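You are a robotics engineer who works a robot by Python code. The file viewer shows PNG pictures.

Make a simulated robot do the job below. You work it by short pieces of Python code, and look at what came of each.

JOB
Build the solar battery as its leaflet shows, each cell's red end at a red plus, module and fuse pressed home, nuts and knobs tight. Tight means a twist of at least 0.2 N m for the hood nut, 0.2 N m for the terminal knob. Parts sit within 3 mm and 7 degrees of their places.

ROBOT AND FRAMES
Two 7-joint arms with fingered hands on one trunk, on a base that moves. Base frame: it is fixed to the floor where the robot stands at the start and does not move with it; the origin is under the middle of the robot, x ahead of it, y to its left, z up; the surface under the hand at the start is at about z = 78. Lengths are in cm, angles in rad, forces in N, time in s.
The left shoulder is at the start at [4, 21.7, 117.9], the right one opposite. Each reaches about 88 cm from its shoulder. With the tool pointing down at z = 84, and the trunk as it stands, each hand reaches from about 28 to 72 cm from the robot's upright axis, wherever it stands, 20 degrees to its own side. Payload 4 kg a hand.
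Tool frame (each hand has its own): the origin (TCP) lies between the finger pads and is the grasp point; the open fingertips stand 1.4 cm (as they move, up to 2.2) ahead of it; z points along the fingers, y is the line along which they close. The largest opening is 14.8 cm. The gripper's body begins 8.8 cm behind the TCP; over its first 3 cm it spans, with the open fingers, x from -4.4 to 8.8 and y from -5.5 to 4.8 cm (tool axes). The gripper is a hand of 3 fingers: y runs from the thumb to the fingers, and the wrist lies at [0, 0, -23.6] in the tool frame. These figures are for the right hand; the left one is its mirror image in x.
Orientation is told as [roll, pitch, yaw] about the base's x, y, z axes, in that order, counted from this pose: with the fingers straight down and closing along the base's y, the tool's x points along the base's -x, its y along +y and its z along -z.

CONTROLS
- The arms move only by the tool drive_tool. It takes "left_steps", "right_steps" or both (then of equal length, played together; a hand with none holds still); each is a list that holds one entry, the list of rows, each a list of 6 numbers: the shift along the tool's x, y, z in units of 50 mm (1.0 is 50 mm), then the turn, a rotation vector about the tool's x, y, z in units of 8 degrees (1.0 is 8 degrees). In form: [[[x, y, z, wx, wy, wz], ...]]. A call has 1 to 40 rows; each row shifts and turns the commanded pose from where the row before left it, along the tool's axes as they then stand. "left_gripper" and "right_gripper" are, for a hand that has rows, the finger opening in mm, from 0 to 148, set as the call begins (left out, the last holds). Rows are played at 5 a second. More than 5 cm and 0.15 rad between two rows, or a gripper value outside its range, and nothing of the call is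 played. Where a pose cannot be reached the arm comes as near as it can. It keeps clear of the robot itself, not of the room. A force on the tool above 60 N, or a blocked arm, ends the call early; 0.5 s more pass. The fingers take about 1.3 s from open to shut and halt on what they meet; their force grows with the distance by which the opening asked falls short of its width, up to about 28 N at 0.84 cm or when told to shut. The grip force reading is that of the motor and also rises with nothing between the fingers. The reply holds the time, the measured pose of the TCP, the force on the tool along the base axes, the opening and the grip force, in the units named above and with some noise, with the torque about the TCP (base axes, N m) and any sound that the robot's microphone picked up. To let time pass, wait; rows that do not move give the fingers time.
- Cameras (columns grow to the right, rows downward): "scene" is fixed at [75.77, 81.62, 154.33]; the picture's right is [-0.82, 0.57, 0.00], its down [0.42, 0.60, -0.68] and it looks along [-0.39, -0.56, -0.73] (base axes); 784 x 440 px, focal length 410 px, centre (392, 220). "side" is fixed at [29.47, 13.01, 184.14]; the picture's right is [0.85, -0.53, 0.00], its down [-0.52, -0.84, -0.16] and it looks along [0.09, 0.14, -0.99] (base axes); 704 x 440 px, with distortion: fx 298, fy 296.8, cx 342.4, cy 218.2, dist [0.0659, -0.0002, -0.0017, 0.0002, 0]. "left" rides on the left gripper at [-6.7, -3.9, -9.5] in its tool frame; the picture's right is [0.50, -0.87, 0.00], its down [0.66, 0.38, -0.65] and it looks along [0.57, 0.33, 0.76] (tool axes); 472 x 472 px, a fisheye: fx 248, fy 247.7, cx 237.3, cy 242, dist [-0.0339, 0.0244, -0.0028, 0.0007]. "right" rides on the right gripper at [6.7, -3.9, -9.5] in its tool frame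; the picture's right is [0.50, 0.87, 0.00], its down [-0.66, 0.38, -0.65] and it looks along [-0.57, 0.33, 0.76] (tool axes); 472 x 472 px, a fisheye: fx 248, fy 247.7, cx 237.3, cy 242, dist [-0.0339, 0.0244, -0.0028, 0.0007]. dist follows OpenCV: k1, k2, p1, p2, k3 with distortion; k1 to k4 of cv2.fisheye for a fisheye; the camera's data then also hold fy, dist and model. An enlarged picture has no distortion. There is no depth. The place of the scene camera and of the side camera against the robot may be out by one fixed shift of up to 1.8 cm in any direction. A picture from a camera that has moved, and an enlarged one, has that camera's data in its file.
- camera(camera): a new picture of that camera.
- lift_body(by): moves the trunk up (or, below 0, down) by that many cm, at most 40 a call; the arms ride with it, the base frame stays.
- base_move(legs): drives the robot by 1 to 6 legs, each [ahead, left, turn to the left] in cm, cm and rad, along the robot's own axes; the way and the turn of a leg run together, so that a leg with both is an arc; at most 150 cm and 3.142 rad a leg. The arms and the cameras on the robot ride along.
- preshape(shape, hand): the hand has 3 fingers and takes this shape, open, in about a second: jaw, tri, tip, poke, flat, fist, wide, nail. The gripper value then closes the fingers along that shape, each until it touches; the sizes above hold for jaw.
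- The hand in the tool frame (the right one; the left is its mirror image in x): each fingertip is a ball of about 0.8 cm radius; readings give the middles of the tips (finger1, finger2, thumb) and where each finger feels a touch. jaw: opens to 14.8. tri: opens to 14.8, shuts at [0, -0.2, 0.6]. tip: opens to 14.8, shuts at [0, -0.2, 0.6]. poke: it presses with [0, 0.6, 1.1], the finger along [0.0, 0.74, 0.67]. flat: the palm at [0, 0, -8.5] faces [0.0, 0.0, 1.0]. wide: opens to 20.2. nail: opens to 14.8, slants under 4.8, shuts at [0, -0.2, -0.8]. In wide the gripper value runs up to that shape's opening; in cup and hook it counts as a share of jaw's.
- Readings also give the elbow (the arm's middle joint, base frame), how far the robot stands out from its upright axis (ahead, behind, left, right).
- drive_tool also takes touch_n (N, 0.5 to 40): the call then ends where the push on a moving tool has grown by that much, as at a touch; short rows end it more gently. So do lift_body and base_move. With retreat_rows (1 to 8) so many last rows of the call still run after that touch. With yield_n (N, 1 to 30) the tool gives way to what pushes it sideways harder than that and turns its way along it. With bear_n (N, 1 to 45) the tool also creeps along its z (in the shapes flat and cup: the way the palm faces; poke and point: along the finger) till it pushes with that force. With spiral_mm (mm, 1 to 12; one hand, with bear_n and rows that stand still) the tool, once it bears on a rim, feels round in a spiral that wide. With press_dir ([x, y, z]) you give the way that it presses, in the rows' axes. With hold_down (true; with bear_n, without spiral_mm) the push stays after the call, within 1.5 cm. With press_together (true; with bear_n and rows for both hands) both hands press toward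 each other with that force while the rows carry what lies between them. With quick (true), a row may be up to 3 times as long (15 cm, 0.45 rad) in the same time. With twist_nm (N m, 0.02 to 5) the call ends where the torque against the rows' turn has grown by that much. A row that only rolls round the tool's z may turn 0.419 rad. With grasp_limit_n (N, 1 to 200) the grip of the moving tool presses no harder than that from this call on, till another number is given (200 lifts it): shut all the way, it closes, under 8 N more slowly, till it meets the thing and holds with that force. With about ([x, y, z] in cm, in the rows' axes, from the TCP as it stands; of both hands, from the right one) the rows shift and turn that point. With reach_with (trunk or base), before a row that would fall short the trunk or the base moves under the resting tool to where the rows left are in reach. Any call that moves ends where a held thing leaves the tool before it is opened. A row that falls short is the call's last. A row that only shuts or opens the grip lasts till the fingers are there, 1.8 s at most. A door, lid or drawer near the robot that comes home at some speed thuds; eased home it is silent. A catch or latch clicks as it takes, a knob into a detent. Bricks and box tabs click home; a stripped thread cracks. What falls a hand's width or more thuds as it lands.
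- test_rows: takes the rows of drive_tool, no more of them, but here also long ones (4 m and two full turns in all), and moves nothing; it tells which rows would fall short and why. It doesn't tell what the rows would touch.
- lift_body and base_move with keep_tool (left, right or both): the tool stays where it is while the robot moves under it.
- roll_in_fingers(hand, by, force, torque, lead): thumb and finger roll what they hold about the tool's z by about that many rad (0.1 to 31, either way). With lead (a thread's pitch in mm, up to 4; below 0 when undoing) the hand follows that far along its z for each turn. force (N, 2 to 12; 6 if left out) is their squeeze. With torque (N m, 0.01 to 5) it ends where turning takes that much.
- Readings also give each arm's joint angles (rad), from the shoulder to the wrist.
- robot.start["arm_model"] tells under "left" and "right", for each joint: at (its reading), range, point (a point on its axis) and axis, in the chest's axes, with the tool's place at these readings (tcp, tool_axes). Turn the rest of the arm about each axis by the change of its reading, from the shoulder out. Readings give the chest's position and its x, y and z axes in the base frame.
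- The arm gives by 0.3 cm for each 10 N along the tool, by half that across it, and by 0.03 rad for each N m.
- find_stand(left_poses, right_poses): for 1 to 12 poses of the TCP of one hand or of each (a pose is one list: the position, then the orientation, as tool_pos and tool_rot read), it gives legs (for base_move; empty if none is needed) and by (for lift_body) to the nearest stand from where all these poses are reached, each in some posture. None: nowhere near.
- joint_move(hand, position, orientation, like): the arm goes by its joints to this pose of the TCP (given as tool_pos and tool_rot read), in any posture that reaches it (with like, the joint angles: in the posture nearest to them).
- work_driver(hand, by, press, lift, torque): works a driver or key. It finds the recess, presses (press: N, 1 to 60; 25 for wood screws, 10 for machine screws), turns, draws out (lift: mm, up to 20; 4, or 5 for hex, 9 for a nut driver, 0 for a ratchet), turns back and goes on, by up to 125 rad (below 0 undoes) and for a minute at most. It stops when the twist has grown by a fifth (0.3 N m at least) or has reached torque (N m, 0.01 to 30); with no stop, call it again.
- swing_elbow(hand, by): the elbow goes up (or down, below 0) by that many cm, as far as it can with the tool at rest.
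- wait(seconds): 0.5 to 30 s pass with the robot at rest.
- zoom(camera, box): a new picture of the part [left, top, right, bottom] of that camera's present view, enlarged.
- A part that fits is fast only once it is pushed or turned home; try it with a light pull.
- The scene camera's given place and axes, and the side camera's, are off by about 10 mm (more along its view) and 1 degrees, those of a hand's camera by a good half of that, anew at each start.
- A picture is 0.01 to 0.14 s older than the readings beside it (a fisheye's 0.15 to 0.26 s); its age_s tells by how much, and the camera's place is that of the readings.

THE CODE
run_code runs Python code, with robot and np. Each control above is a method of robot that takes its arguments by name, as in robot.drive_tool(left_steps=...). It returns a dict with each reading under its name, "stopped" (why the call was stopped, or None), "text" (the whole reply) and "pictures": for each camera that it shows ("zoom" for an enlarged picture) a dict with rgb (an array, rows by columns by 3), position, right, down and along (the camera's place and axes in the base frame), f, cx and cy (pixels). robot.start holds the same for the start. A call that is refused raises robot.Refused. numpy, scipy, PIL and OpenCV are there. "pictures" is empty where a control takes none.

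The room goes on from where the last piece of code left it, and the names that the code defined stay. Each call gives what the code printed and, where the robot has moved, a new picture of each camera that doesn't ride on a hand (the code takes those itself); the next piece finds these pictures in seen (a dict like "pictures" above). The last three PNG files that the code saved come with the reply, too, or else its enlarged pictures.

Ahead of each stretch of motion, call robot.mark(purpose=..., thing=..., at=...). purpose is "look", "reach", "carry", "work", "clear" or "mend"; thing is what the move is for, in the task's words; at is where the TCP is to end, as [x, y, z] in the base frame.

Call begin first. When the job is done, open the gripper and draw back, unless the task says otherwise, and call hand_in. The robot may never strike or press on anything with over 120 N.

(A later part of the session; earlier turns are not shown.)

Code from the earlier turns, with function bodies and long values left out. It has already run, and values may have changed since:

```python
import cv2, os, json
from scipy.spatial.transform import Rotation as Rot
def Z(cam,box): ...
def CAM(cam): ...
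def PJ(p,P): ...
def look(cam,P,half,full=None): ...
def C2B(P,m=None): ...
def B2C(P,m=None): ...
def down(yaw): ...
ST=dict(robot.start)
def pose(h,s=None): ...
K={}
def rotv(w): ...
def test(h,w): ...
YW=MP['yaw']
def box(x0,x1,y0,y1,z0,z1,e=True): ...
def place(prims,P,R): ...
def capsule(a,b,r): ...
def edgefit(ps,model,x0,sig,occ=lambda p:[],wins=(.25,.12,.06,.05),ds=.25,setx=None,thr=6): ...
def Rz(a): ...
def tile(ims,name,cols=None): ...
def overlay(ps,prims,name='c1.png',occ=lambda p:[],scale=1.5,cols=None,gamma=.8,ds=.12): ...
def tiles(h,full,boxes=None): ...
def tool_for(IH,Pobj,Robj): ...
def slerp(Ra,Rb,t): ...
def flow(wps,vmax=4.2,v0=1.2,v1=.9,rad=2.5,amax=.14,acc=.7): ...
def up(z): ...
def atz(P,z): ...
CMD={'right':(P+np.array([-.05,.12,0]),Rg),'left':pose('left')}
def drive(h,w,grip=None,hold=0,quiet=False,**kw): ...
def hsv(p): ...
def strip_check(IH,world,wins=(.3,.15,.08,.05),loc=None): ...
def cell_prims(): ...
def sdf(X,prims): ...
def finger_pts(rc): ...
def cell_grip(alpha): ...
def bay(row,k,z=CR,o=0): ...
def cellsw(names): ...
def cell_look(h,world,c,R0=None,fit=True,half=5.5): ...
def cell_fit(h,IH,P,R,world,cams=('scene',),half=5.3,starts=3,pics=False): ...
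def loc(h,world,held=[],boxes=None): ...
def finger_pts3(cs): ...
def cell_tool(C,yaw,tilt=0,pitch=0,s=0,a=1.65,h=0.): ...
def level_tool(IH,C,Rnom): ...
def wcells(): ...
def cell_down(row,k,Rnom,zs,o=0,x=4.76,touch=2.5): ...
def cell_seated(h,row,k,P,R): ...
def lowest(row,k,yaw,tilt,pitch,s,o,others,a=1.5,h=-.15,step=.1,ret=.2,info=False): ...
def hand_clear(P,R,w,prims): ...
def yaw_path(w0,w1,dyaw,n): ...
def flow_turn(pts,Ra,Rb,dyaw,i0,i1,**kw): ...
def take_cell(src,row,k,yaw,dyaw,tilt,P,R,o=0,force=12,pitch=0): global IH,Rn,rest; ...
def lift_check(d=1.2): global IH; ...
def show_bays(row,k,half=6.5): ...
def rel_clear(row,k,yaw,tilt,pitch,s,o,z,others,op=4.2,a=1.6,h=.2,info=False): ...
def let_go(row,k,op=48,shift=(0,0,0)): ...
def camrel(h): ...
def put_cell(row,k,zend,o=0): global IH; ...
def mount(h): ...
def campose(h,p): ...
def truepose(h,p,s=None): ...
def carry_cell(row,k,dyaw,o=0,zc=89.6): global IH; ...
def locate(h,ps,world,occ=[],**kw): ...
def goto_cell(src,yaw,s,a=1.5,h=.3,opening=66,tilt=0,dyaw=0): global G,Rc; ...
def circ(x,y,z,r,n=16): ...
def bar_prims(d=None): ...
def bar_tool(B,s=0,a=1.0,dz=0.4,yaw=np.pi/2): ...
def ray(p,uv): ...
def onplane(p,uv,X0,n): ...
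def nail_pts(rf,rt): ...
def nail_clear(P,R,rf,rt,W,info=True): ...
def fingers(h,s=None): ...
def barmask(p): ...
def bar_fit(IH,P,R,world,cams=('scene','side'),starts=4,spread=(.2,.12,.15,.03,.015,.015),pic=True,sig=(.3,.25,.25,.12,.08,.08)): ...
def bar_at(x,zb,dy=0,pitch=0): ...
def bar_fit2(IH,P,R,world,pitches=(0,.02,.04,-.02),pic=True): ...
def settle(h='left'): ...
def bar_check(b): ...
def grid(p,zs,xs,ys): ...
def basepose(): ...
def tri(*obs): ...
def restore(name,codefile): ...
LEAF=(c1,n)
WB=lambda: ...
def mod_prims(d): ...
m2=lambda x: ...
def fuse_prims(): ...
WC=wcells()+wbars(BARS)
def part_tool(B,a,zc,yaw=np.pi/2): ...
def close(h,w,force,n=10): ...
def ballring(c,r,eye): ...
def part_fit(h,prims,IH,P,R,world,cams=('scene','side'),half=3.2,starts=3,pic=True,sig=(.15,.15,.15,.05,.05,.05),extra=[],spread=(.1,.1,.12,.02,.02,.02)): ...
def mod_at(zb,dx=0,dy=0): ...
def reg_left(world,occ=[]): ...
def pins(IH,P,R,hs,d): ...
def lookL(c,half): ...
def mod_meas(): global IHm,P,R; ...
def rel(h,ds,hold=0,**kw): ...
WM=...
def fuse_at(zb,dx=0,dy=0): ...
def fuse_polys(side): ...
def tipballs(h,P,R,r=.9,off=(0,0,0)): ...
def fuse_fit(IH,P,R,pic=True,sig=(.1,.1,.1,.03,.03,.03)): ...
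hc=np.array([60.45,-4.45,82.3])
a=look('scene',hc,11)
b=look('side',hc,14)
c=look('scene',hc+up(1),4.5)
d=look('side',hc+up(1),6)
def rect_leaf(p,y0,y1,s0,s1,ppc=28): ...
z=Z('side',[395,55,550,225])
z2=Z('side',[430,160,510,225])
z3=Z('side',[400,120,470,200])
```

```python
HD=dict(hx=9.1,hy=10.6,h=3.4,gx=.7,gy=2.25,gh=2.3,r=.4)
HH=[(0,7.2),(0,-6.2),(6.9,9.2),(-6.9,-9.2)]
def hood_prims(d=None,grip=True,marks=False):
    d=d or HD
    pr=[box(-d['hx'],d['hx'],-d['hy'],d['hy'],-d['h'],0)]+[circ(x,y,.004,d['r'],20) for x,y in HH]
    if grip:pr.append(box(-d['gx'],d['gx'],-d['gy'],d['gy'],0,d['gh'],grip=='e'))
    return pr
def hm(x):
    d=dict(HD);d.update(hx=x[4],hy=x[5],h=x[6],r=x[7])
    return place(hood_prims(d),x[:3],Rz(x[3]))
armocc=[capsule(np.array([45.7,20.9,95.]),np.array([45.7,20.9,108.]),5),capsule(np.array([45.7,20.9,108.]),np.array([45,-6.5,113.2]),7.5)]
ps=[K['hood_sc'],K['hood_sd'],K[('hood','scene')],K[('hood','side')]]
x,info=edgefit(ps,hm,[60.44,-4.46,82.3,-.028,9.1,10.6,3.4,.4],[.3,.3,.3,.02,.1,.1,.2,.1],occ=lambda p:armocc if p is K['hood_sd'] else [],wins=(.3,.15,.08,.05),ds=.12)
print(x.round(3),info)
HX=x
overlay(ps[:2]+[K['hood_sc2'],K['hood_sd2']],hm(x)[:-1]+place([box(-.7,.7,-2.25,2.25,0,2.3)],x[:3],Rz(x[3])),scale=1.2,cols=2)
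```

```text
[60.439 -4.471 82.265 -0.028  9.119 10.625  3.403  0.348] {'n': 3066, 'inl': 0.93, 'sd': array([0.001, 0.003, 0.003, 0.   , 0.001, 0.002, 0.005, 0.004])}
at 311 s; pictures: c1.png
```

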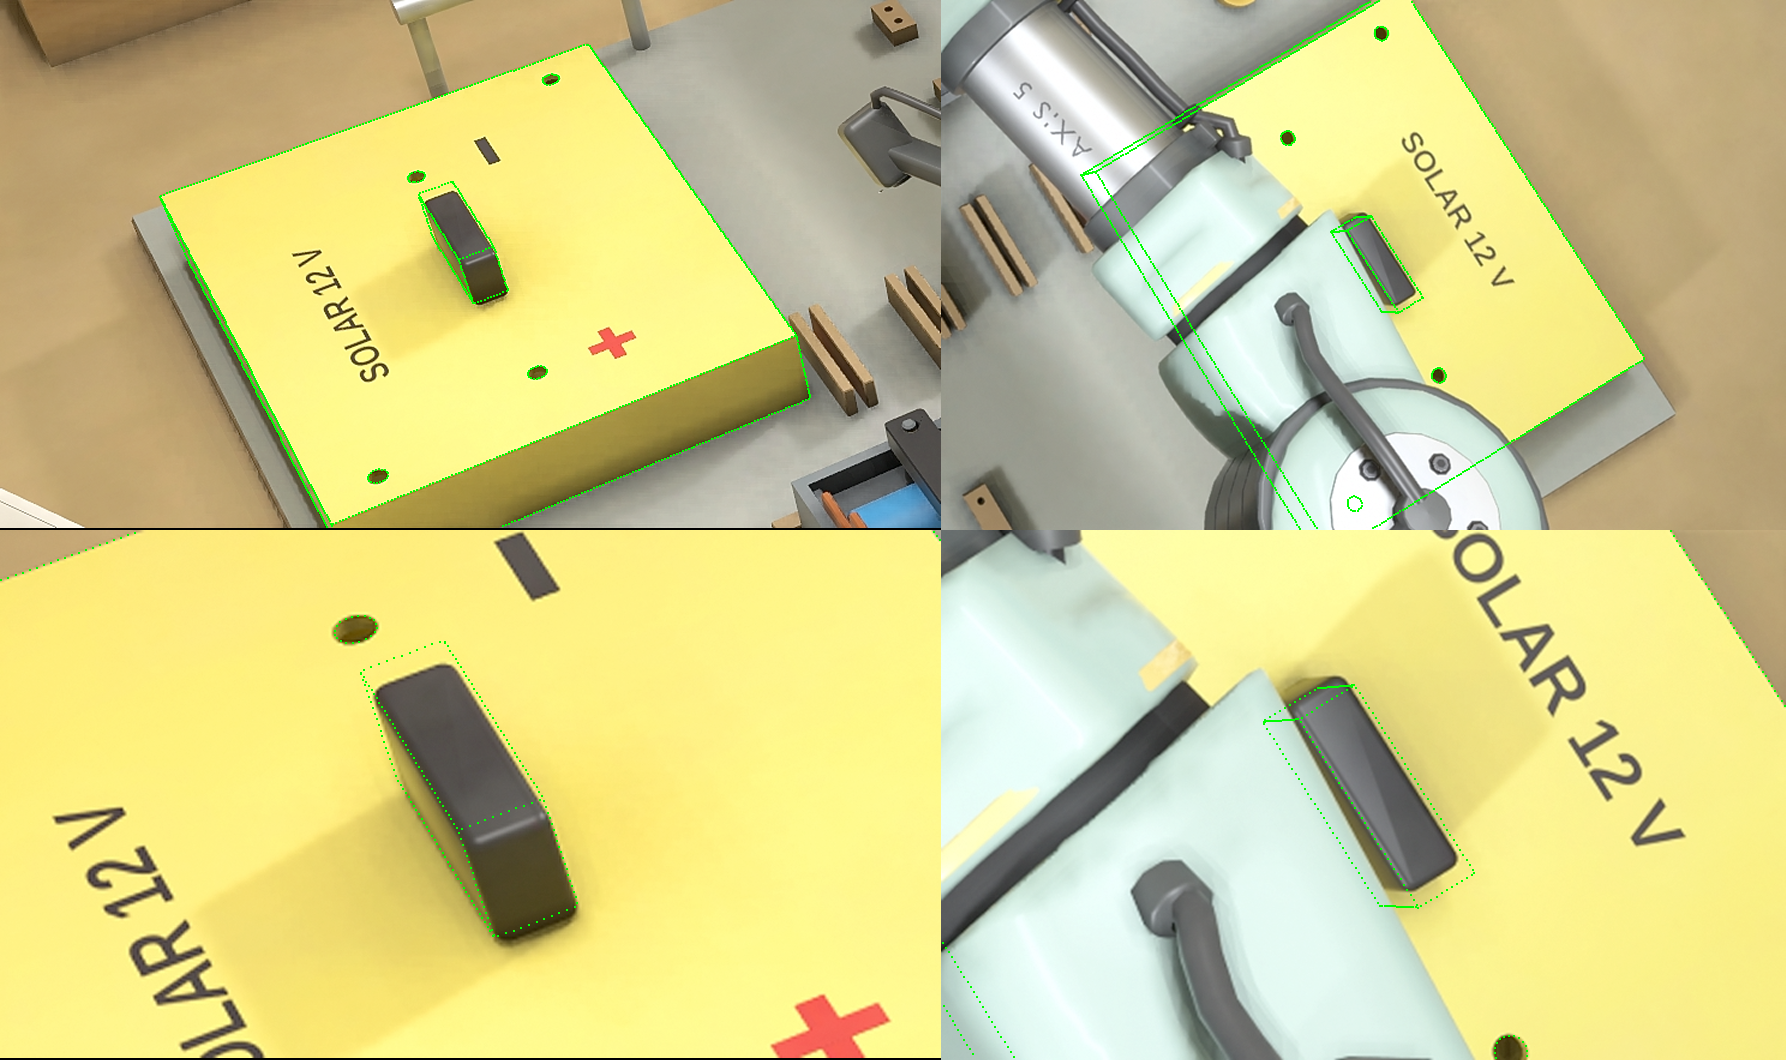

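```python
HD.update(hx=9.11,hy=10.61,h=3.4,r=.36)
PH0,RH0=HX[:3].copy(),Rz(HX[3])
def gm(x):return place([box(-x[0],x[0],-x[1],x[1],0,x[2])],PH0,RH0)
x,info=edgefit([K['hood_sc2'],K['hood_sd2']],gm,[.7,2.2,2.0],[.1,.1,.2],occ=lambda p:armocc if p is K['hood_sd2'] else [],wins=(.2,.1,.06),ds=.06)
print(x.round(3),info)
for k,c,h,R,e in WM[-22:]:
    if k!='poly':print(k,B2C(c).round(2),np.round(h,2))
Pq,Rq=loc('right',WM)
for w in(1.6,2.,2.4,2.8,3.2,3.6):print(w,[hand_clear(Pq+up(dz),Rq,w,WM) for dz in(0,.3,.6,1,1.5,2,3,4)])
```

```text
[0.691 2.163 1.948] {'n': 359, 'inl': 0.66, 'sd': array([0.003, 0.01 , 0.008])}
box [0.  2.2 4. ] [0.78 1.79 0.56]
box [0.   2.2  3.33] [1.1  2.47 0.12]
located [45.919 20.912 84.117] [-0.041 -0.005  1.526] vs reading [ 0.2  -0.01  0.22] n 104 inl 0.88 [48, 45, 45, 43, 41, 28]
1.6 [0.29, 0.47, 0.68, 0.89, 1.11, 1.4, 2.15, 3.01]
2.0 [0.15, 0.35, 0.58, 0.78, 0.99, 1.29, 2.07, 2.95]
2.4 [0.04, 0.26, 0.51, 0.65, 0.88, 1.2, 2.0, 2.89]
2.8 [-0.04, 0.19, 0.45, 0.55, 0.78, 1.12, 1.94, 2.85]
3.2 [-0.07, 0.17, 0.38, 0.46, 0.71, 1.06, 1.9, 2.82]
3.6 [-0.06, 0.18, 0.32, 0.41, 0.66, 1.02, 1.87, 2.79]
at 311 s; pictures: 1594_zoom.png, 1595_zoom.png, 1596_zoom.png
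```

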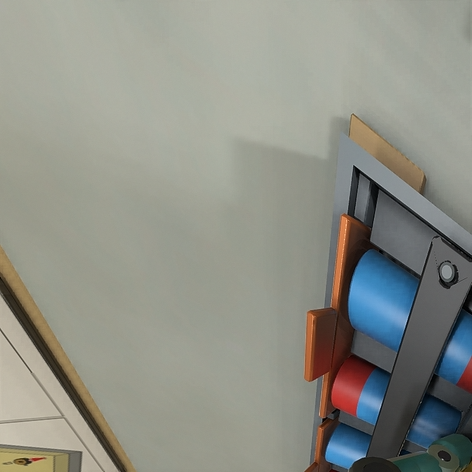

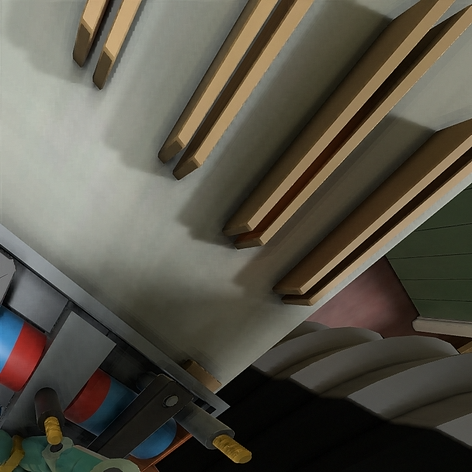

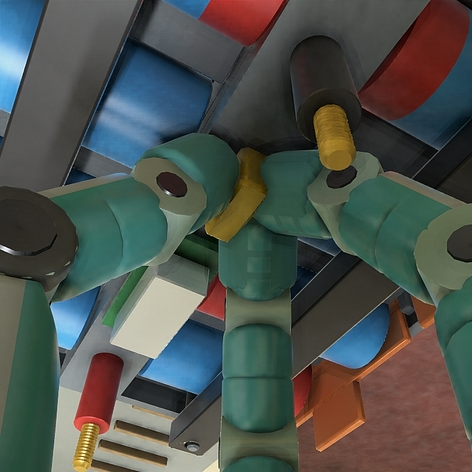

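```python
HD.update(gx=.7,gy=2.2,gh=2.0)
HOOD0=place(hood_prims(),PH0,RH0)
FUSEW=place([box(-.35,.35,-1,1,-1.42,0,False)],C2B([0,-2.8,4.6]),Rz(YW))
WF=WM+FUSEW
OFFR=np.array([.2,.05,.17])
Pr,Rr_=pose('right');CMD['right']=(Pr+up(.1),Rr_)
Rg=down(np.pi/2+HX[3]);Pg=PH0+RH0@np.array([-.8,0,0])+up(1.95)
hov=Pg+up(3.0)-OFFR
w1=[CMD['right']]*3+flow([CMD['right'],(CMD['right'][0]+up(2.2),Rr_)],v0=.5,v1=1.5,acc=1.)[1:]
w2=flow([w1[-1],(atz(Pr,89.6),Rr_),(atz(Pr+(hov-Pr)*.4,89.8),slerp(Rr_,Rg,.4)),(atz(hov+(Pr-hov)*.06,89.3),Rg),(hov,Rg)],v0=1.5,v1=.9)
test('right',w1+w2[1:])
print(min(hand_clear(P+OFFR,R,4.2,WF+HOOD0) for P,R in w2),len(w1),len(w2))
robot.mark(purpose='clear',thing='fuse',at=list(map(float,w1[-1][0])))
drive('right',w1,grip=21,quiet=True)
robot.mark(purpose='reach',thing='hood',at=list(map(float,Pg-OFFR)))
drive('right',w2,grip=44,hold=3)
f=CAM('right');tl=tiles('right',f,[[20,20,250,250],[220,20,450,250],[120,170,350,400]])
HE=place(hood_prims(grip='e'),PH0,RH0)
Pq,Rq=locate('right',tl,HE+WF)
a=look('scene',C2B([0,-.5,4]),3.5);b=lookL(C2B([0,-1.5,4]),2.5)
overlay(tl,HE,occ=lambda p:fingers('right'),scale=1.3)
overlay([a,b],place([box(-.35,.35,-1,1,-1.42,0)],C2B([0,-2.8,4.6]),Rz(YW)),name='c2.png',occ=lambda p:WM,scale=1.5)
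```

```text
every row is in reach
1.18 5 11
right t 315.2 pos [59.26, -4.73, 87.01] rot [-0.002, -0.003, 1.54] F [0.2, 0.0, 0.4] T [-0.01, 0.02, -0.01] open 4.56 grip 0.0 stopped None
    right_mean force: [0.03, 0.16, -0.26]
    right_fingertips: [[2.58, 1.46, 0.54], [-2.6, 1.54, 0.47], [-0.03, -2.99, 0.64]]
    right_joint angles: [1.588, 0.665, -1.82, 1.569, -2.026, 1.58, 0.464]
    right joints allow a turn about the tool's z of: [2.967, -3.491]
    err [-0.18 -0.23 -0.03] [ 0.003 -0.002 -0.003] rows 13
located [59.502 -4.565 87.09 ] [-0.003 -0.003  1.541] vs reading [0.24 0.16 0.08] n 531 inl 0.86 [265, 263, 262, 259, 258, 235]
at 315 s; pictures: scene, side, c1.png, c2.png
```

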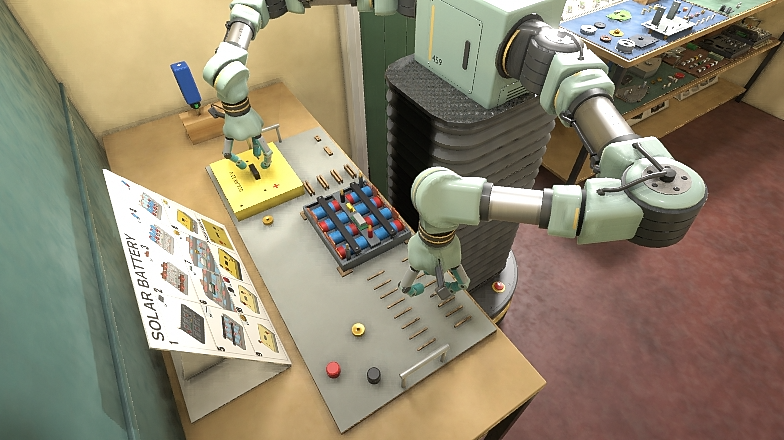

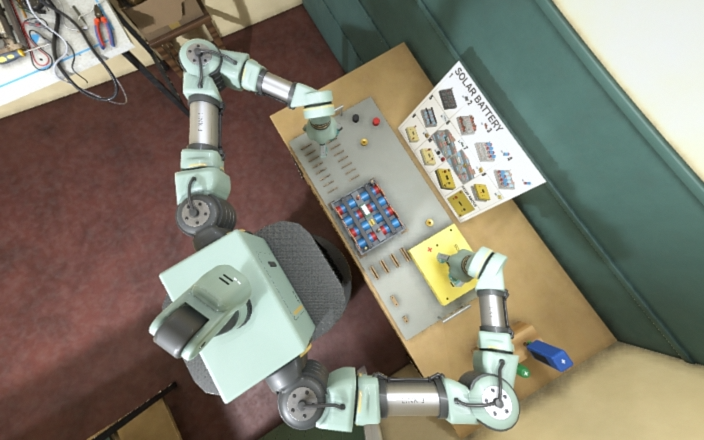

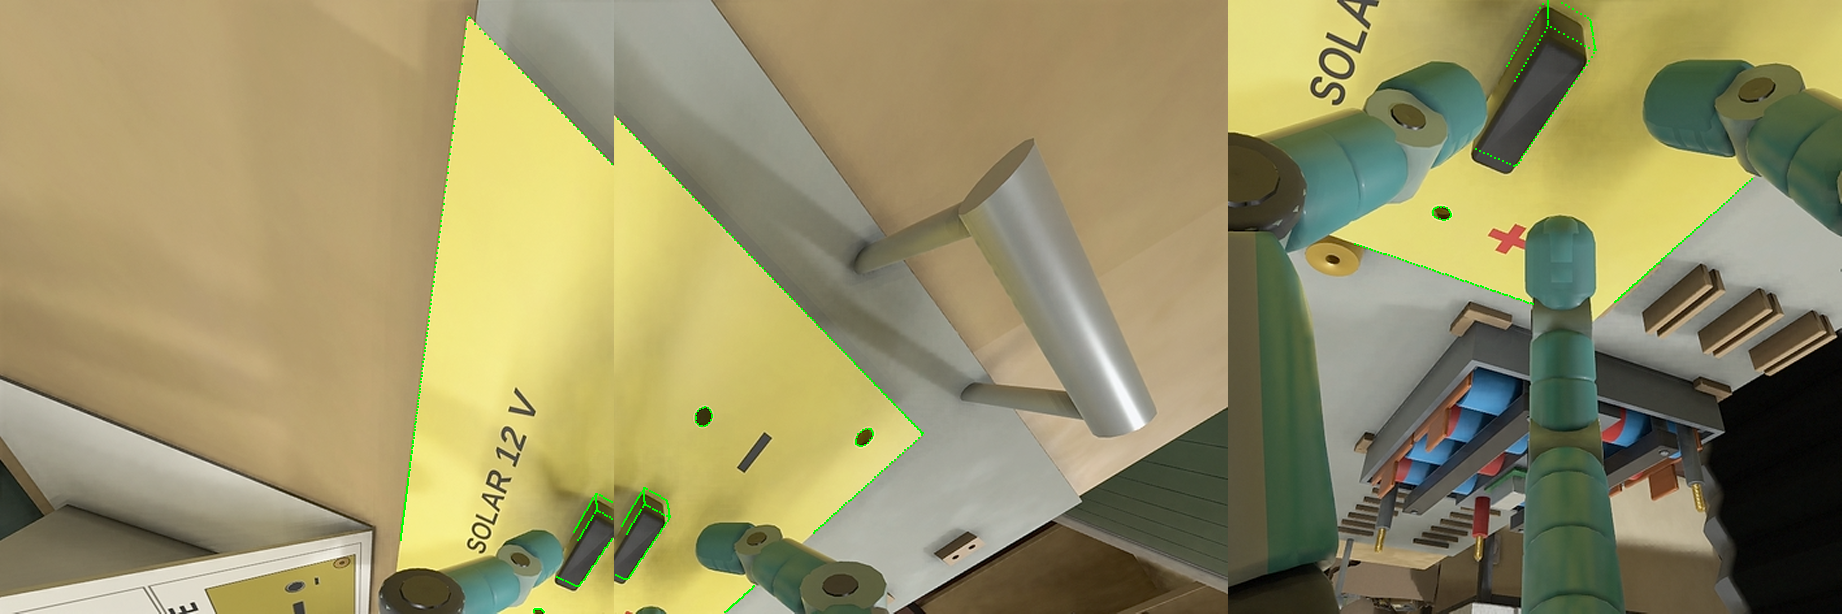

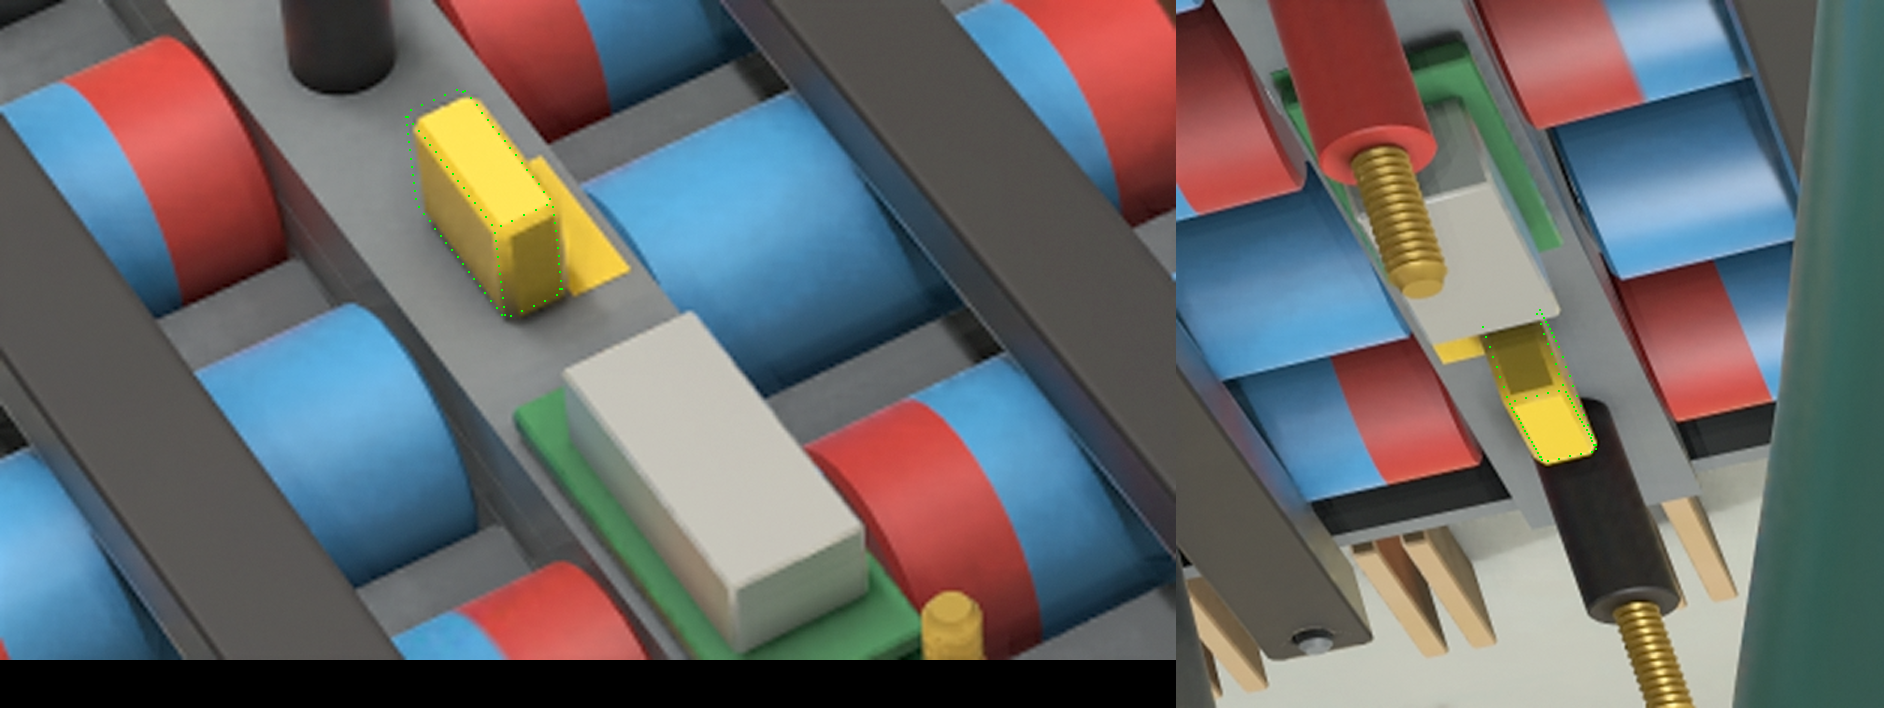

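```python
def gm(x):return place([box(x[3]-x[0],x[3]+x[0],x[4]-x[1],x[4]+x[1],0,x[2])],PH0,RH0)
g3=look('right',PH0+up(1),3.,f)
for k in('position','right','down','along'):pass
x,info=edgefit([K['hood_sc2'],K['hood_sd2'],tl[2],g3],gm,[.7,2.2,2.0,0,.3],[.1,.2,.3,.1,.3],occ=lambda p:armocc if p is K['hood_sd2'] else [],wins=(.3,.2,.1,.06),ds=.06)
print(x.round(3),info)
overlay([K['hood_sc2'],K['hood_sd2'],g3],gm(x),scale=.9,ds=.06)
a=look('scene',C2B([0,0,3]),11);b=look('side',C2B([0,0,3]),13)
overlay([a,b],[],name='c2.png',scale=1.3)
overlay([a,b],WM,name='c3.png',scale=1.3,ds=.2)
```

```text
[0.686 2.189 2.133 0.042 0.336] {'n': 1081, 'inl': 0.78, 'sd': array([0.002, 0.005, 0.007, 0.002, 0.005])}
at 315 s; pictures: c1.png, c2.png, c3.png
```

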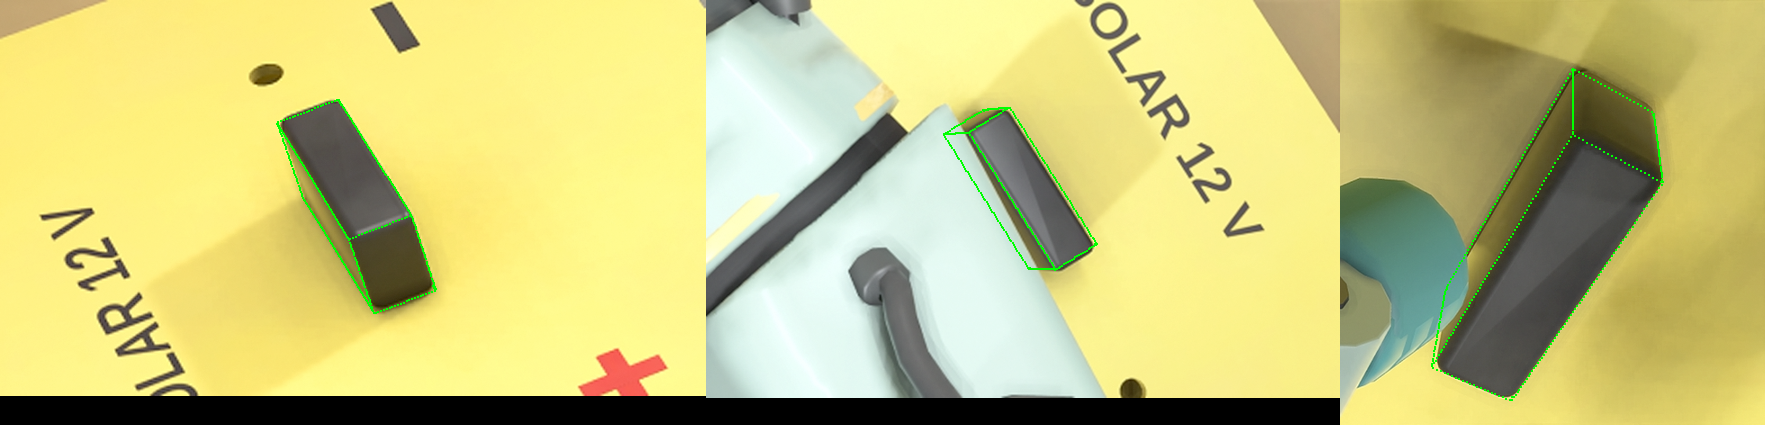

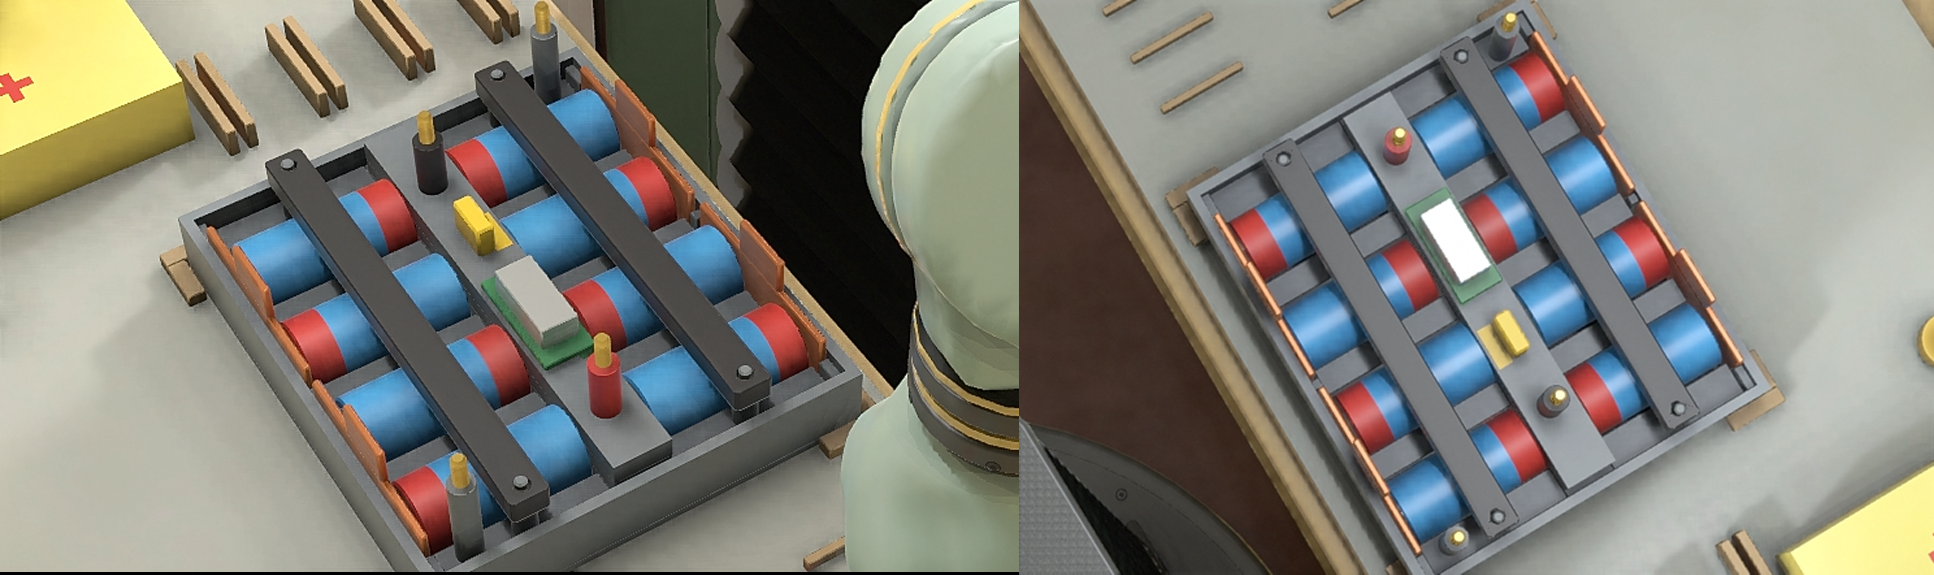

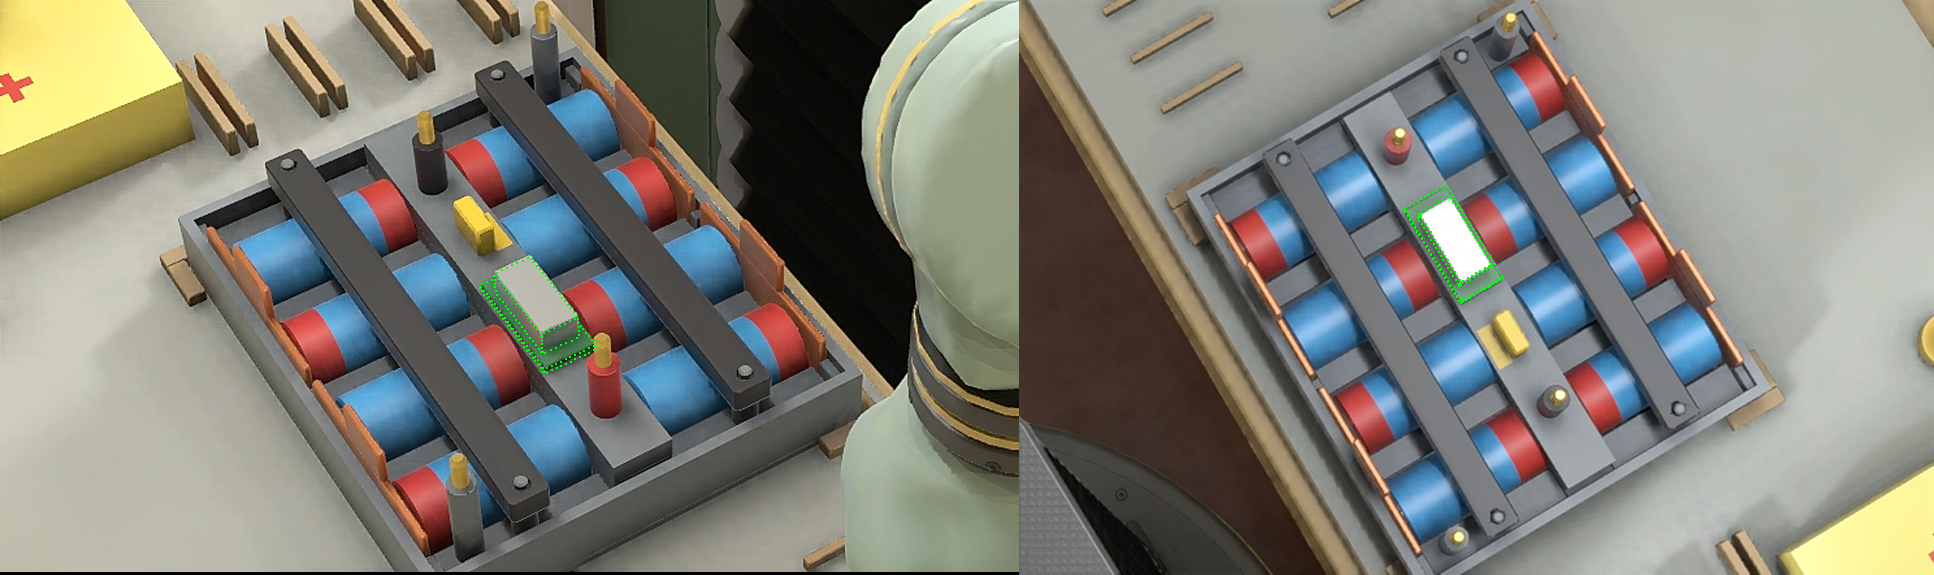

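```python
for nm in('WORLD','WC','WM'):
    W_=globals()[nm];print(nm,type(W_),len(W_),sum(bool(p[4]) for p in W_))
for k,c,h,R,e in WC:
    if k!='poly':print(k,B2C(c).round(2),np.round(h,2),e)
```

```text
WORLD <class 'list'> 81 65
WC <class 'list'> 95 79
WM <class 'list'> 2 2
box [-8.87 -0.    1.04] [ 0.22 10.6   1.49] False
box [8.87 0.   1.04] [ 0.22 10.6   1.49] False
box [ -0.   -10.38   1.04] [9.09 0.22 1.49] False
box [ 0.   10.38  1.04] [9.09 0.22 1.49] False
box [ 0.    0.   -0.22] [ 9.09 10.6   0.22] False
box [0.   0.   1.58] [1.25 9.82 1.58] False
box [-4.71 -9.37  0.76] [3.47 0.78 0.76] False
box [-4.71 -4.61  0.76] [3.47 0.62 0.76] False
box [-4.71 -0.    0.76] [3.47 0.62 0.76] False
box [-4.71  4.61  0.76] [3.47 0.62 0.76] False
box [-4.71  9.37  0.76] [3.47 0.78 0.76] False
cyl [-4.71 -9.3   2.33] [0.49 0.49 0.81] True
cyl [-4.71 -9.3   3.69] [0.23 0.23 0.55] True
cyl [-4.71  9.3   2.33] [0.49 0.49 0.81] True
cyl [-4.71  9.3   3.69] [0.23 0.23 0.55] True
cyl [-6.9  -9.2   3.58] [0.54 0.54 2.05] True
cyl [-6.9  -9.2   6.32] [0.29 0.29 0.69] True
box [ 4.71 -9.37  0.76] [3.47 0.78 0.76] False
box [ 4.71 -4.61  0.76] [3.47 0.62 0.76] False
box [4.71 0.   0.76] [3.47 0.62 0.76] False
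box [4.71 4.61 0.76] [3.47 0.62 0.76] False
box [4.71 9.37 0.76] [3.47 0.78 0.76] False
cyl [ 4.71 -9.3   2.33] [0.49 0.49 0.81] True
cyl [ 4.71 -9.3   3.69] [0.23 0.23 0.55] True
cyl [4.71 9.3  2.33] [0.49 0.49 0.81] True
cyl [4.71 9.3  3.69] [0.23 0.23 0.55] True
cyl [6.9  9.2  3.58] [0.54 0.54 2.05] True
cyl [6.9  9.2  6.32] [0.29 0.29 0.69] True
cyl [-0.    7.21  4.39] [0.59 0.59 1.24] True
cyl [-0.    7.21  6.32] [0.29 0.29 0.69] True
cyl [ 0.   -6.2   4.39] [0.59 0.59 1.24] True
cyl [ 0.   -6.2   6.32] [0.29 0.29 0.69] True
box [-8.45  0.01  1.04] [0.19 0.23 1.04] True
box [-8.44  9.58  1.04] [0.19 0.58 1.04] True
box [-8.46 -9.56  1.04] [0.19 0.58 1.04] True
box [ 8.45 -0.01  1.04] [0.19 0.23 1.04] True
box [8.46 9.56 1.04] [0.19 0.58 1.04] True
box [ 8.44 -9.58  1.04] [0.19 0.58 1.04] True
box [-8.41 -4.61  1.58] [0.15 4.24 1.58] True
box [-8.41 -4.61  3.81] [0.15 1.32 0.94] True
box [-8.41  4.61  1.58] [0.15 4.24 1.58] True
box [-8.41  4.61  3.81] [0.15 1.32 0.94] True
box [8.41 4.61 1.58] [0.15 4.24 1.58] True
box [8.41 4.61 3.81] [0.15 1.32 0.94] True
box [ 8.41 -4.61  1.58] [0.15 4.24 1.58] True
box [ 8.41 -4.61  3.81] [0.15 1.32 0.94] True
cyl [ 4.76 -2.3   1.6 ] [1.59 1.59 3.34] True
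cyl [4.76 2.3  1.6 ] [1.59 1.59 3.34] True
cyl [4.76 6.91 1.6 ] [1.59 1.59 3.34] True
cyl [ 4.76 -6.91  1.6 ] [1.59 1.59 3.34] True
cyl [-4.76  6.91  1.6 ] [1.59 1.59 3.34] True
cyl [-4.76 -2.3   1.6 ] [1.59 1.59 3.34] True
cyl [-4.76 -6.91  1.6 ] [1.59 1.59 3.34] True
cyl [-4.76  2.3   1.6 ] [1.59 1.59 3.34] True
box [-4.71  0.    3.71] [0.79 9.99 0.51] True
box [ 4.71 -0.    3.71] [0.79 9.99 0.51] True
at 315 s; pictures: none, as the robot has not moved
```

```python
HD['gc']=.38;HD['gh']=2.16
def hood_prims(d=None,grip=True):
    d=d or HD
    pr=[box(-d['hx'],d['hx'],-d['hy'],d['hy'],-d['h'],0)]+[circ(x,y,.004,d['r'],20) for x,y in HH]
    if grip:pr.append(box(-d['gx'],d['gx'],d['gc']-d['gy'],d['gc']+d['gy'],0,d['gh'],grip=='e'))
    return pr
HE=place(hood_prims(grip='e'),PH0,RH0)
Pq,Rq=locate('right',tl,HE+WC)
WF=WC+WM+FUSEW
Pg=PH0+RH0@np.array([-.78,.06,0])+up(1.95)
CMD['right']=(Pq,Rq)
w=flow([CMD['right'],(Pg+up(1.2),Rg),(Pg,Rg)],v0=.9,v1=.5,rad=.5)
robot.mark(purpose='reach',thing='hood',at=list(map(float,Pg-OFFR)))
drive('right',w,hold=2,touch_n=3)
if not ST['stopped']:
    close('right',[CMD['right']],26,n=5)
f=CAM('right');tl=tiles('right',f,[[20,20,250,250],[220,20,450,250],[120,170,350,400]])
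Pq,Rq=locate('right',tl,HE+WF)
overlay(tl,HE+WF,occ=lambda p:fingers('right'),scale=1.3)
```

```text
located [59.494 -4.589 87.098] [-0.003 -0.007  1.54 ] vs reading [0.23 0.14 0.09] n 1865 inl 0.53 [645, 645, 644, 577, 517, 509]
right t 317.0 pos [59.49, -4.44, 84.01] rot [0.003, 0.006, 1.539] F [1.2, -0.2, 0.3] T [0.03, 0.02, 0.02] open 4.56 grip 0.0 stopped None
    right_mean force: [-0.11, 0.01, -0.16]
    right_fingertips: [[2.58, 1.46, 0.54], [-2.6, 1.54, 0.47], [-0.03, -2.99, 0.64]]
    right_joint angles: [1.534, 0.639, -1.827, 1.529, -2.044, 1.539, 0.475]
    right joints allow a turn about the tool's z of: [2.967, -3.491]
    err [-0.17 -0.05 -0.2 ] [-0.006  0.003 -0.004] rows 5
right t 319.7 pos [59.49, -4.26, 84.12] rot [0.003, 0.006, 1.539] F [0.3, -0.1, 0.4] T [-0.02, 0.02, -0.03] open 1.76 grip 26.0 stopped None
    right_mean force: [-0.15, -0.09, 0.05]
    right_fingertips: [[0.6, 0.42, 0.3], [-0.39, 0.42, 0.38], [-0.04, -1.98, 0.55]]
    right_touch: [-, -, [0.05, -1.52, 0.48]]
    right_joint angles: [1.534, 0.637, -1.827, 1.527, -2.044, 1.539, 0.476]
    right joints allow a turn about the tool's z of: [2.967, -3.491]
located [59.72  -4.296 84.097] [0.002 0.001 1.538] vs reading [ 0.23 -0.04 -0.02] n 1447 inl 0.55 [504, 504, 498, 467, 461, 451]
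at 320 s; pictures: scene, side, c1.png
```

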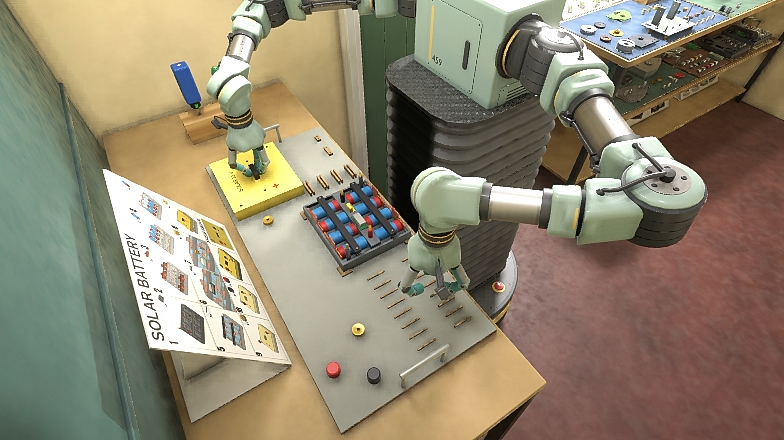

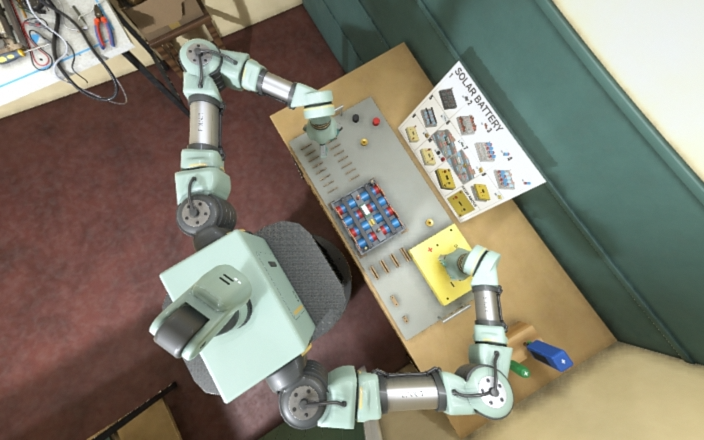

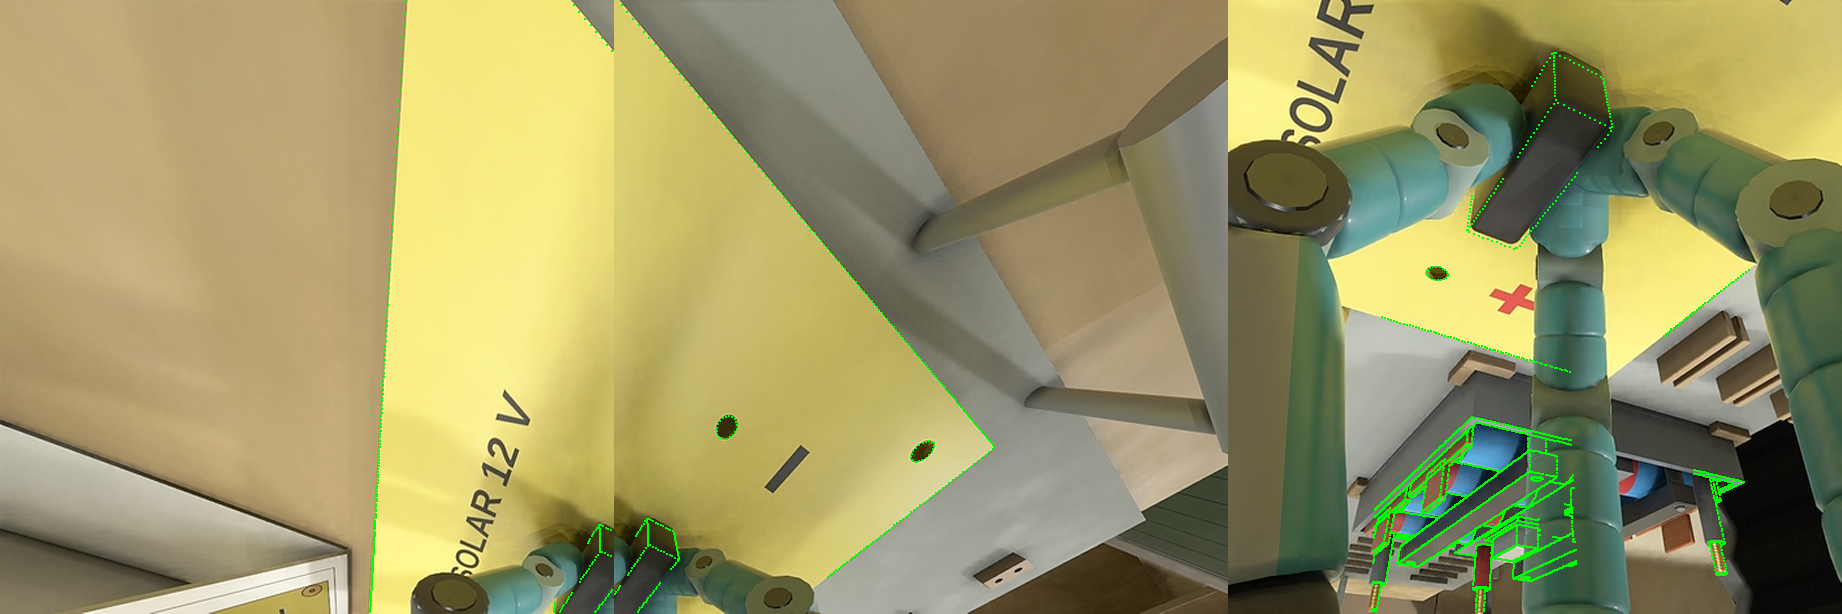

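```python
IHh=(Rq.T@(PH0-Pq),Rq.T@RH0);print(IHh[0])
CMD['right']=(Pq,Rq)
def hood_tool(zc,IH=None,dx=(0,0,0)):return tool_for(IH or IHh,C2B([dx[0],dx[1],zc]),Rz(YW+dx[2]))
Ph,Rh=hood_tool(9.45)
zt=93.2
w=flow([CMD['right'],(atz(Pq,zt),Rq),(atz(Ph,zt),Rh),(Ph,Rh)],v0=.5,v1=.6,rad=1.8,vmax=3.8,acc=.55)
print(len(w),[ (P.round(1).tolist()) for P,R in w])
test('right',w)
robot.mark(purpose='carry',thing='hood',at=list(map(float,Ph-OFFR)))
drive('right',w,hold=4)
```

```text
[ 0.149 -0.728  1.831]
16 [[59.7, -4.3, 84.1], [59.7, -4.3, 84.8], [59.7, -4.3, 86.1], [59.7, -4.3, 88.3], [59.7, -4.3, 91.8], [58.3, -1.5, 93.2], [56.7, 1.8, 93.2], [55.0, 5.2, 93.2], [53.3, 8.5, 93.2], [51.6, 11.9, 93.2], [50.0, 15.2, 93.2], [48.3, 18.6, 93.2], [46.7, 21.8, 93.2], [45.7, 23.8, 92.7], [45.6, 24.0, 91.4], [45.6, 24.0, 90.6]]
every row is in reach
right t 323.5 pos [45.4, 23.81, 90.64] rot [0.003, 0.006, 1.539] F [0.5, -0.3, -1.9] T [0.01, 0.01, -0.02] open 1.74 grip 26.5 stopped None
    right_mean force: [-0.05, 0.05, -2.34]
    right_fingertips: [[0.6, 0.42, 0.3], [-0.39, 0.42, 0.38], [0.02, -1.89, 0.56]]
    right_touch: [-, -, [-0.03, -1.51, 0.51]]
    right_joint angles: [1.593, 0.086, -1.698, 1.796, -2.112, 1.74, 1.204]
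    right joints allow a turn about the tool's z of: [2.269, -4.189]
    err [-0.2  -0.15 -0.  ] [-0.005  0.001  0.001] rows 19
at 324 s; pictures: scene, side
```

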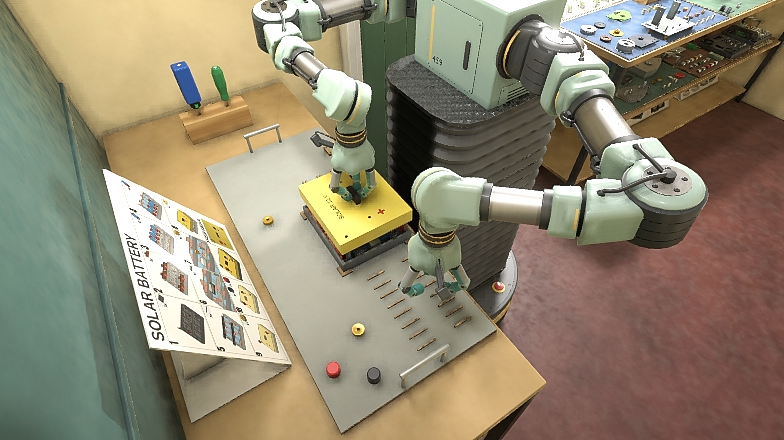

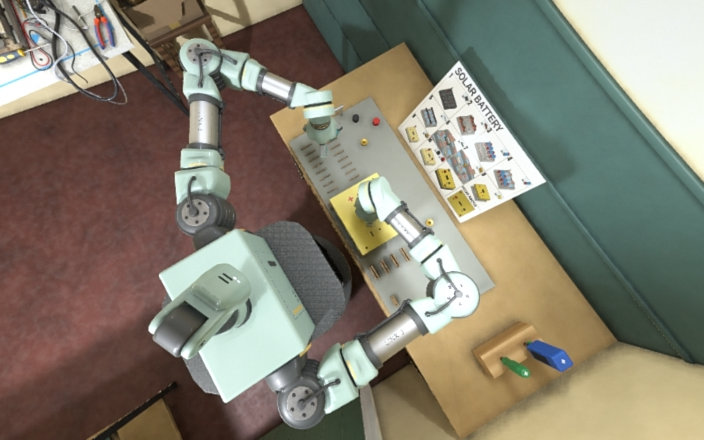

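```python
def armocc_now():
    P,R=pose('right');wr=P-R[:,2]*23.6;el=np.array(ST['right_elbow'])
    return [capsule(P-R[:,2]*10,wr,5.6),capsule(wr,el,6.5)]+fingers('right')+place([box(4,10,-7.5,-1,-14,-8.5,False)],P,R)
def hood_fit(P0,R0,pic=True,cams=('scene','side','left'),sig=(.3,.3,.3,.03,.03,.03),wins=(.35,.2,.1,.05,.04),extra_occ=[]):
    ps=[]
    if 'scene' in cams:ps+=[look('scene',P0+R0@np.array([3.5,6,-1]),6.),look('scene',P0+R0@np.array([-3,-4,-1]),8.)]
    if 'side' in cams:ps+=[look('side',P0-up(1),14.5)]
    if 'left' in cams:ps+=[lookL(P0+R0@np.array([5,10,-2.5]),6),lookL(P0+R0@np.array([-5,10,-2.5]),6)]
    oc=armocc_now()+fingers('left')+extra_occ
    m=lambda x:place(hood_prims(grip=True),P0+x[:3],rotv(x[3:])@R0)
    x,info=edgefit(ps,m,np.zeros(6),sig,occ=lambda p:oc,wins=wins,ds=.12)
    P,R=P0+x[:3],rotv(x[3:])@R0
    print('hood top in case',B2C(P).round(3),'rot',np.degrees(Rot.from_matrix(Rz(-YW)@R).as_rotvec()).round(2),info['n'],info['inl'])
    print('holes off',[ (B2C(P+R@np.array([a,b,-.3]))-[a,b,0]).round(2).tolist() for a,b in HH])
    if pic:overlay(ps,m(x)+WF,occ=lambda p:oc,scale=.85,cols=3,ds=.15)
    return P,R,ps
Pr,Rr_=pose('right');Pq,Rq=Pr+OFFR,Rr_
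PH,RH,hps=hood_fit(Pq+Rq@IHh[0],Rq@IHh[1])
```

```text
hood top in case [-0.135 -0.104  9.608] rot [0.42 0.9  0.3 ] 1924 0.77
holes off [[-0.17, -0.1, 9.36], [-0.12, -0.1, 9.26], [-0.18, -0.07, 9.27], [-0.1, -0.13, 9.35]]
at 324 s; pictures: c1.png
```

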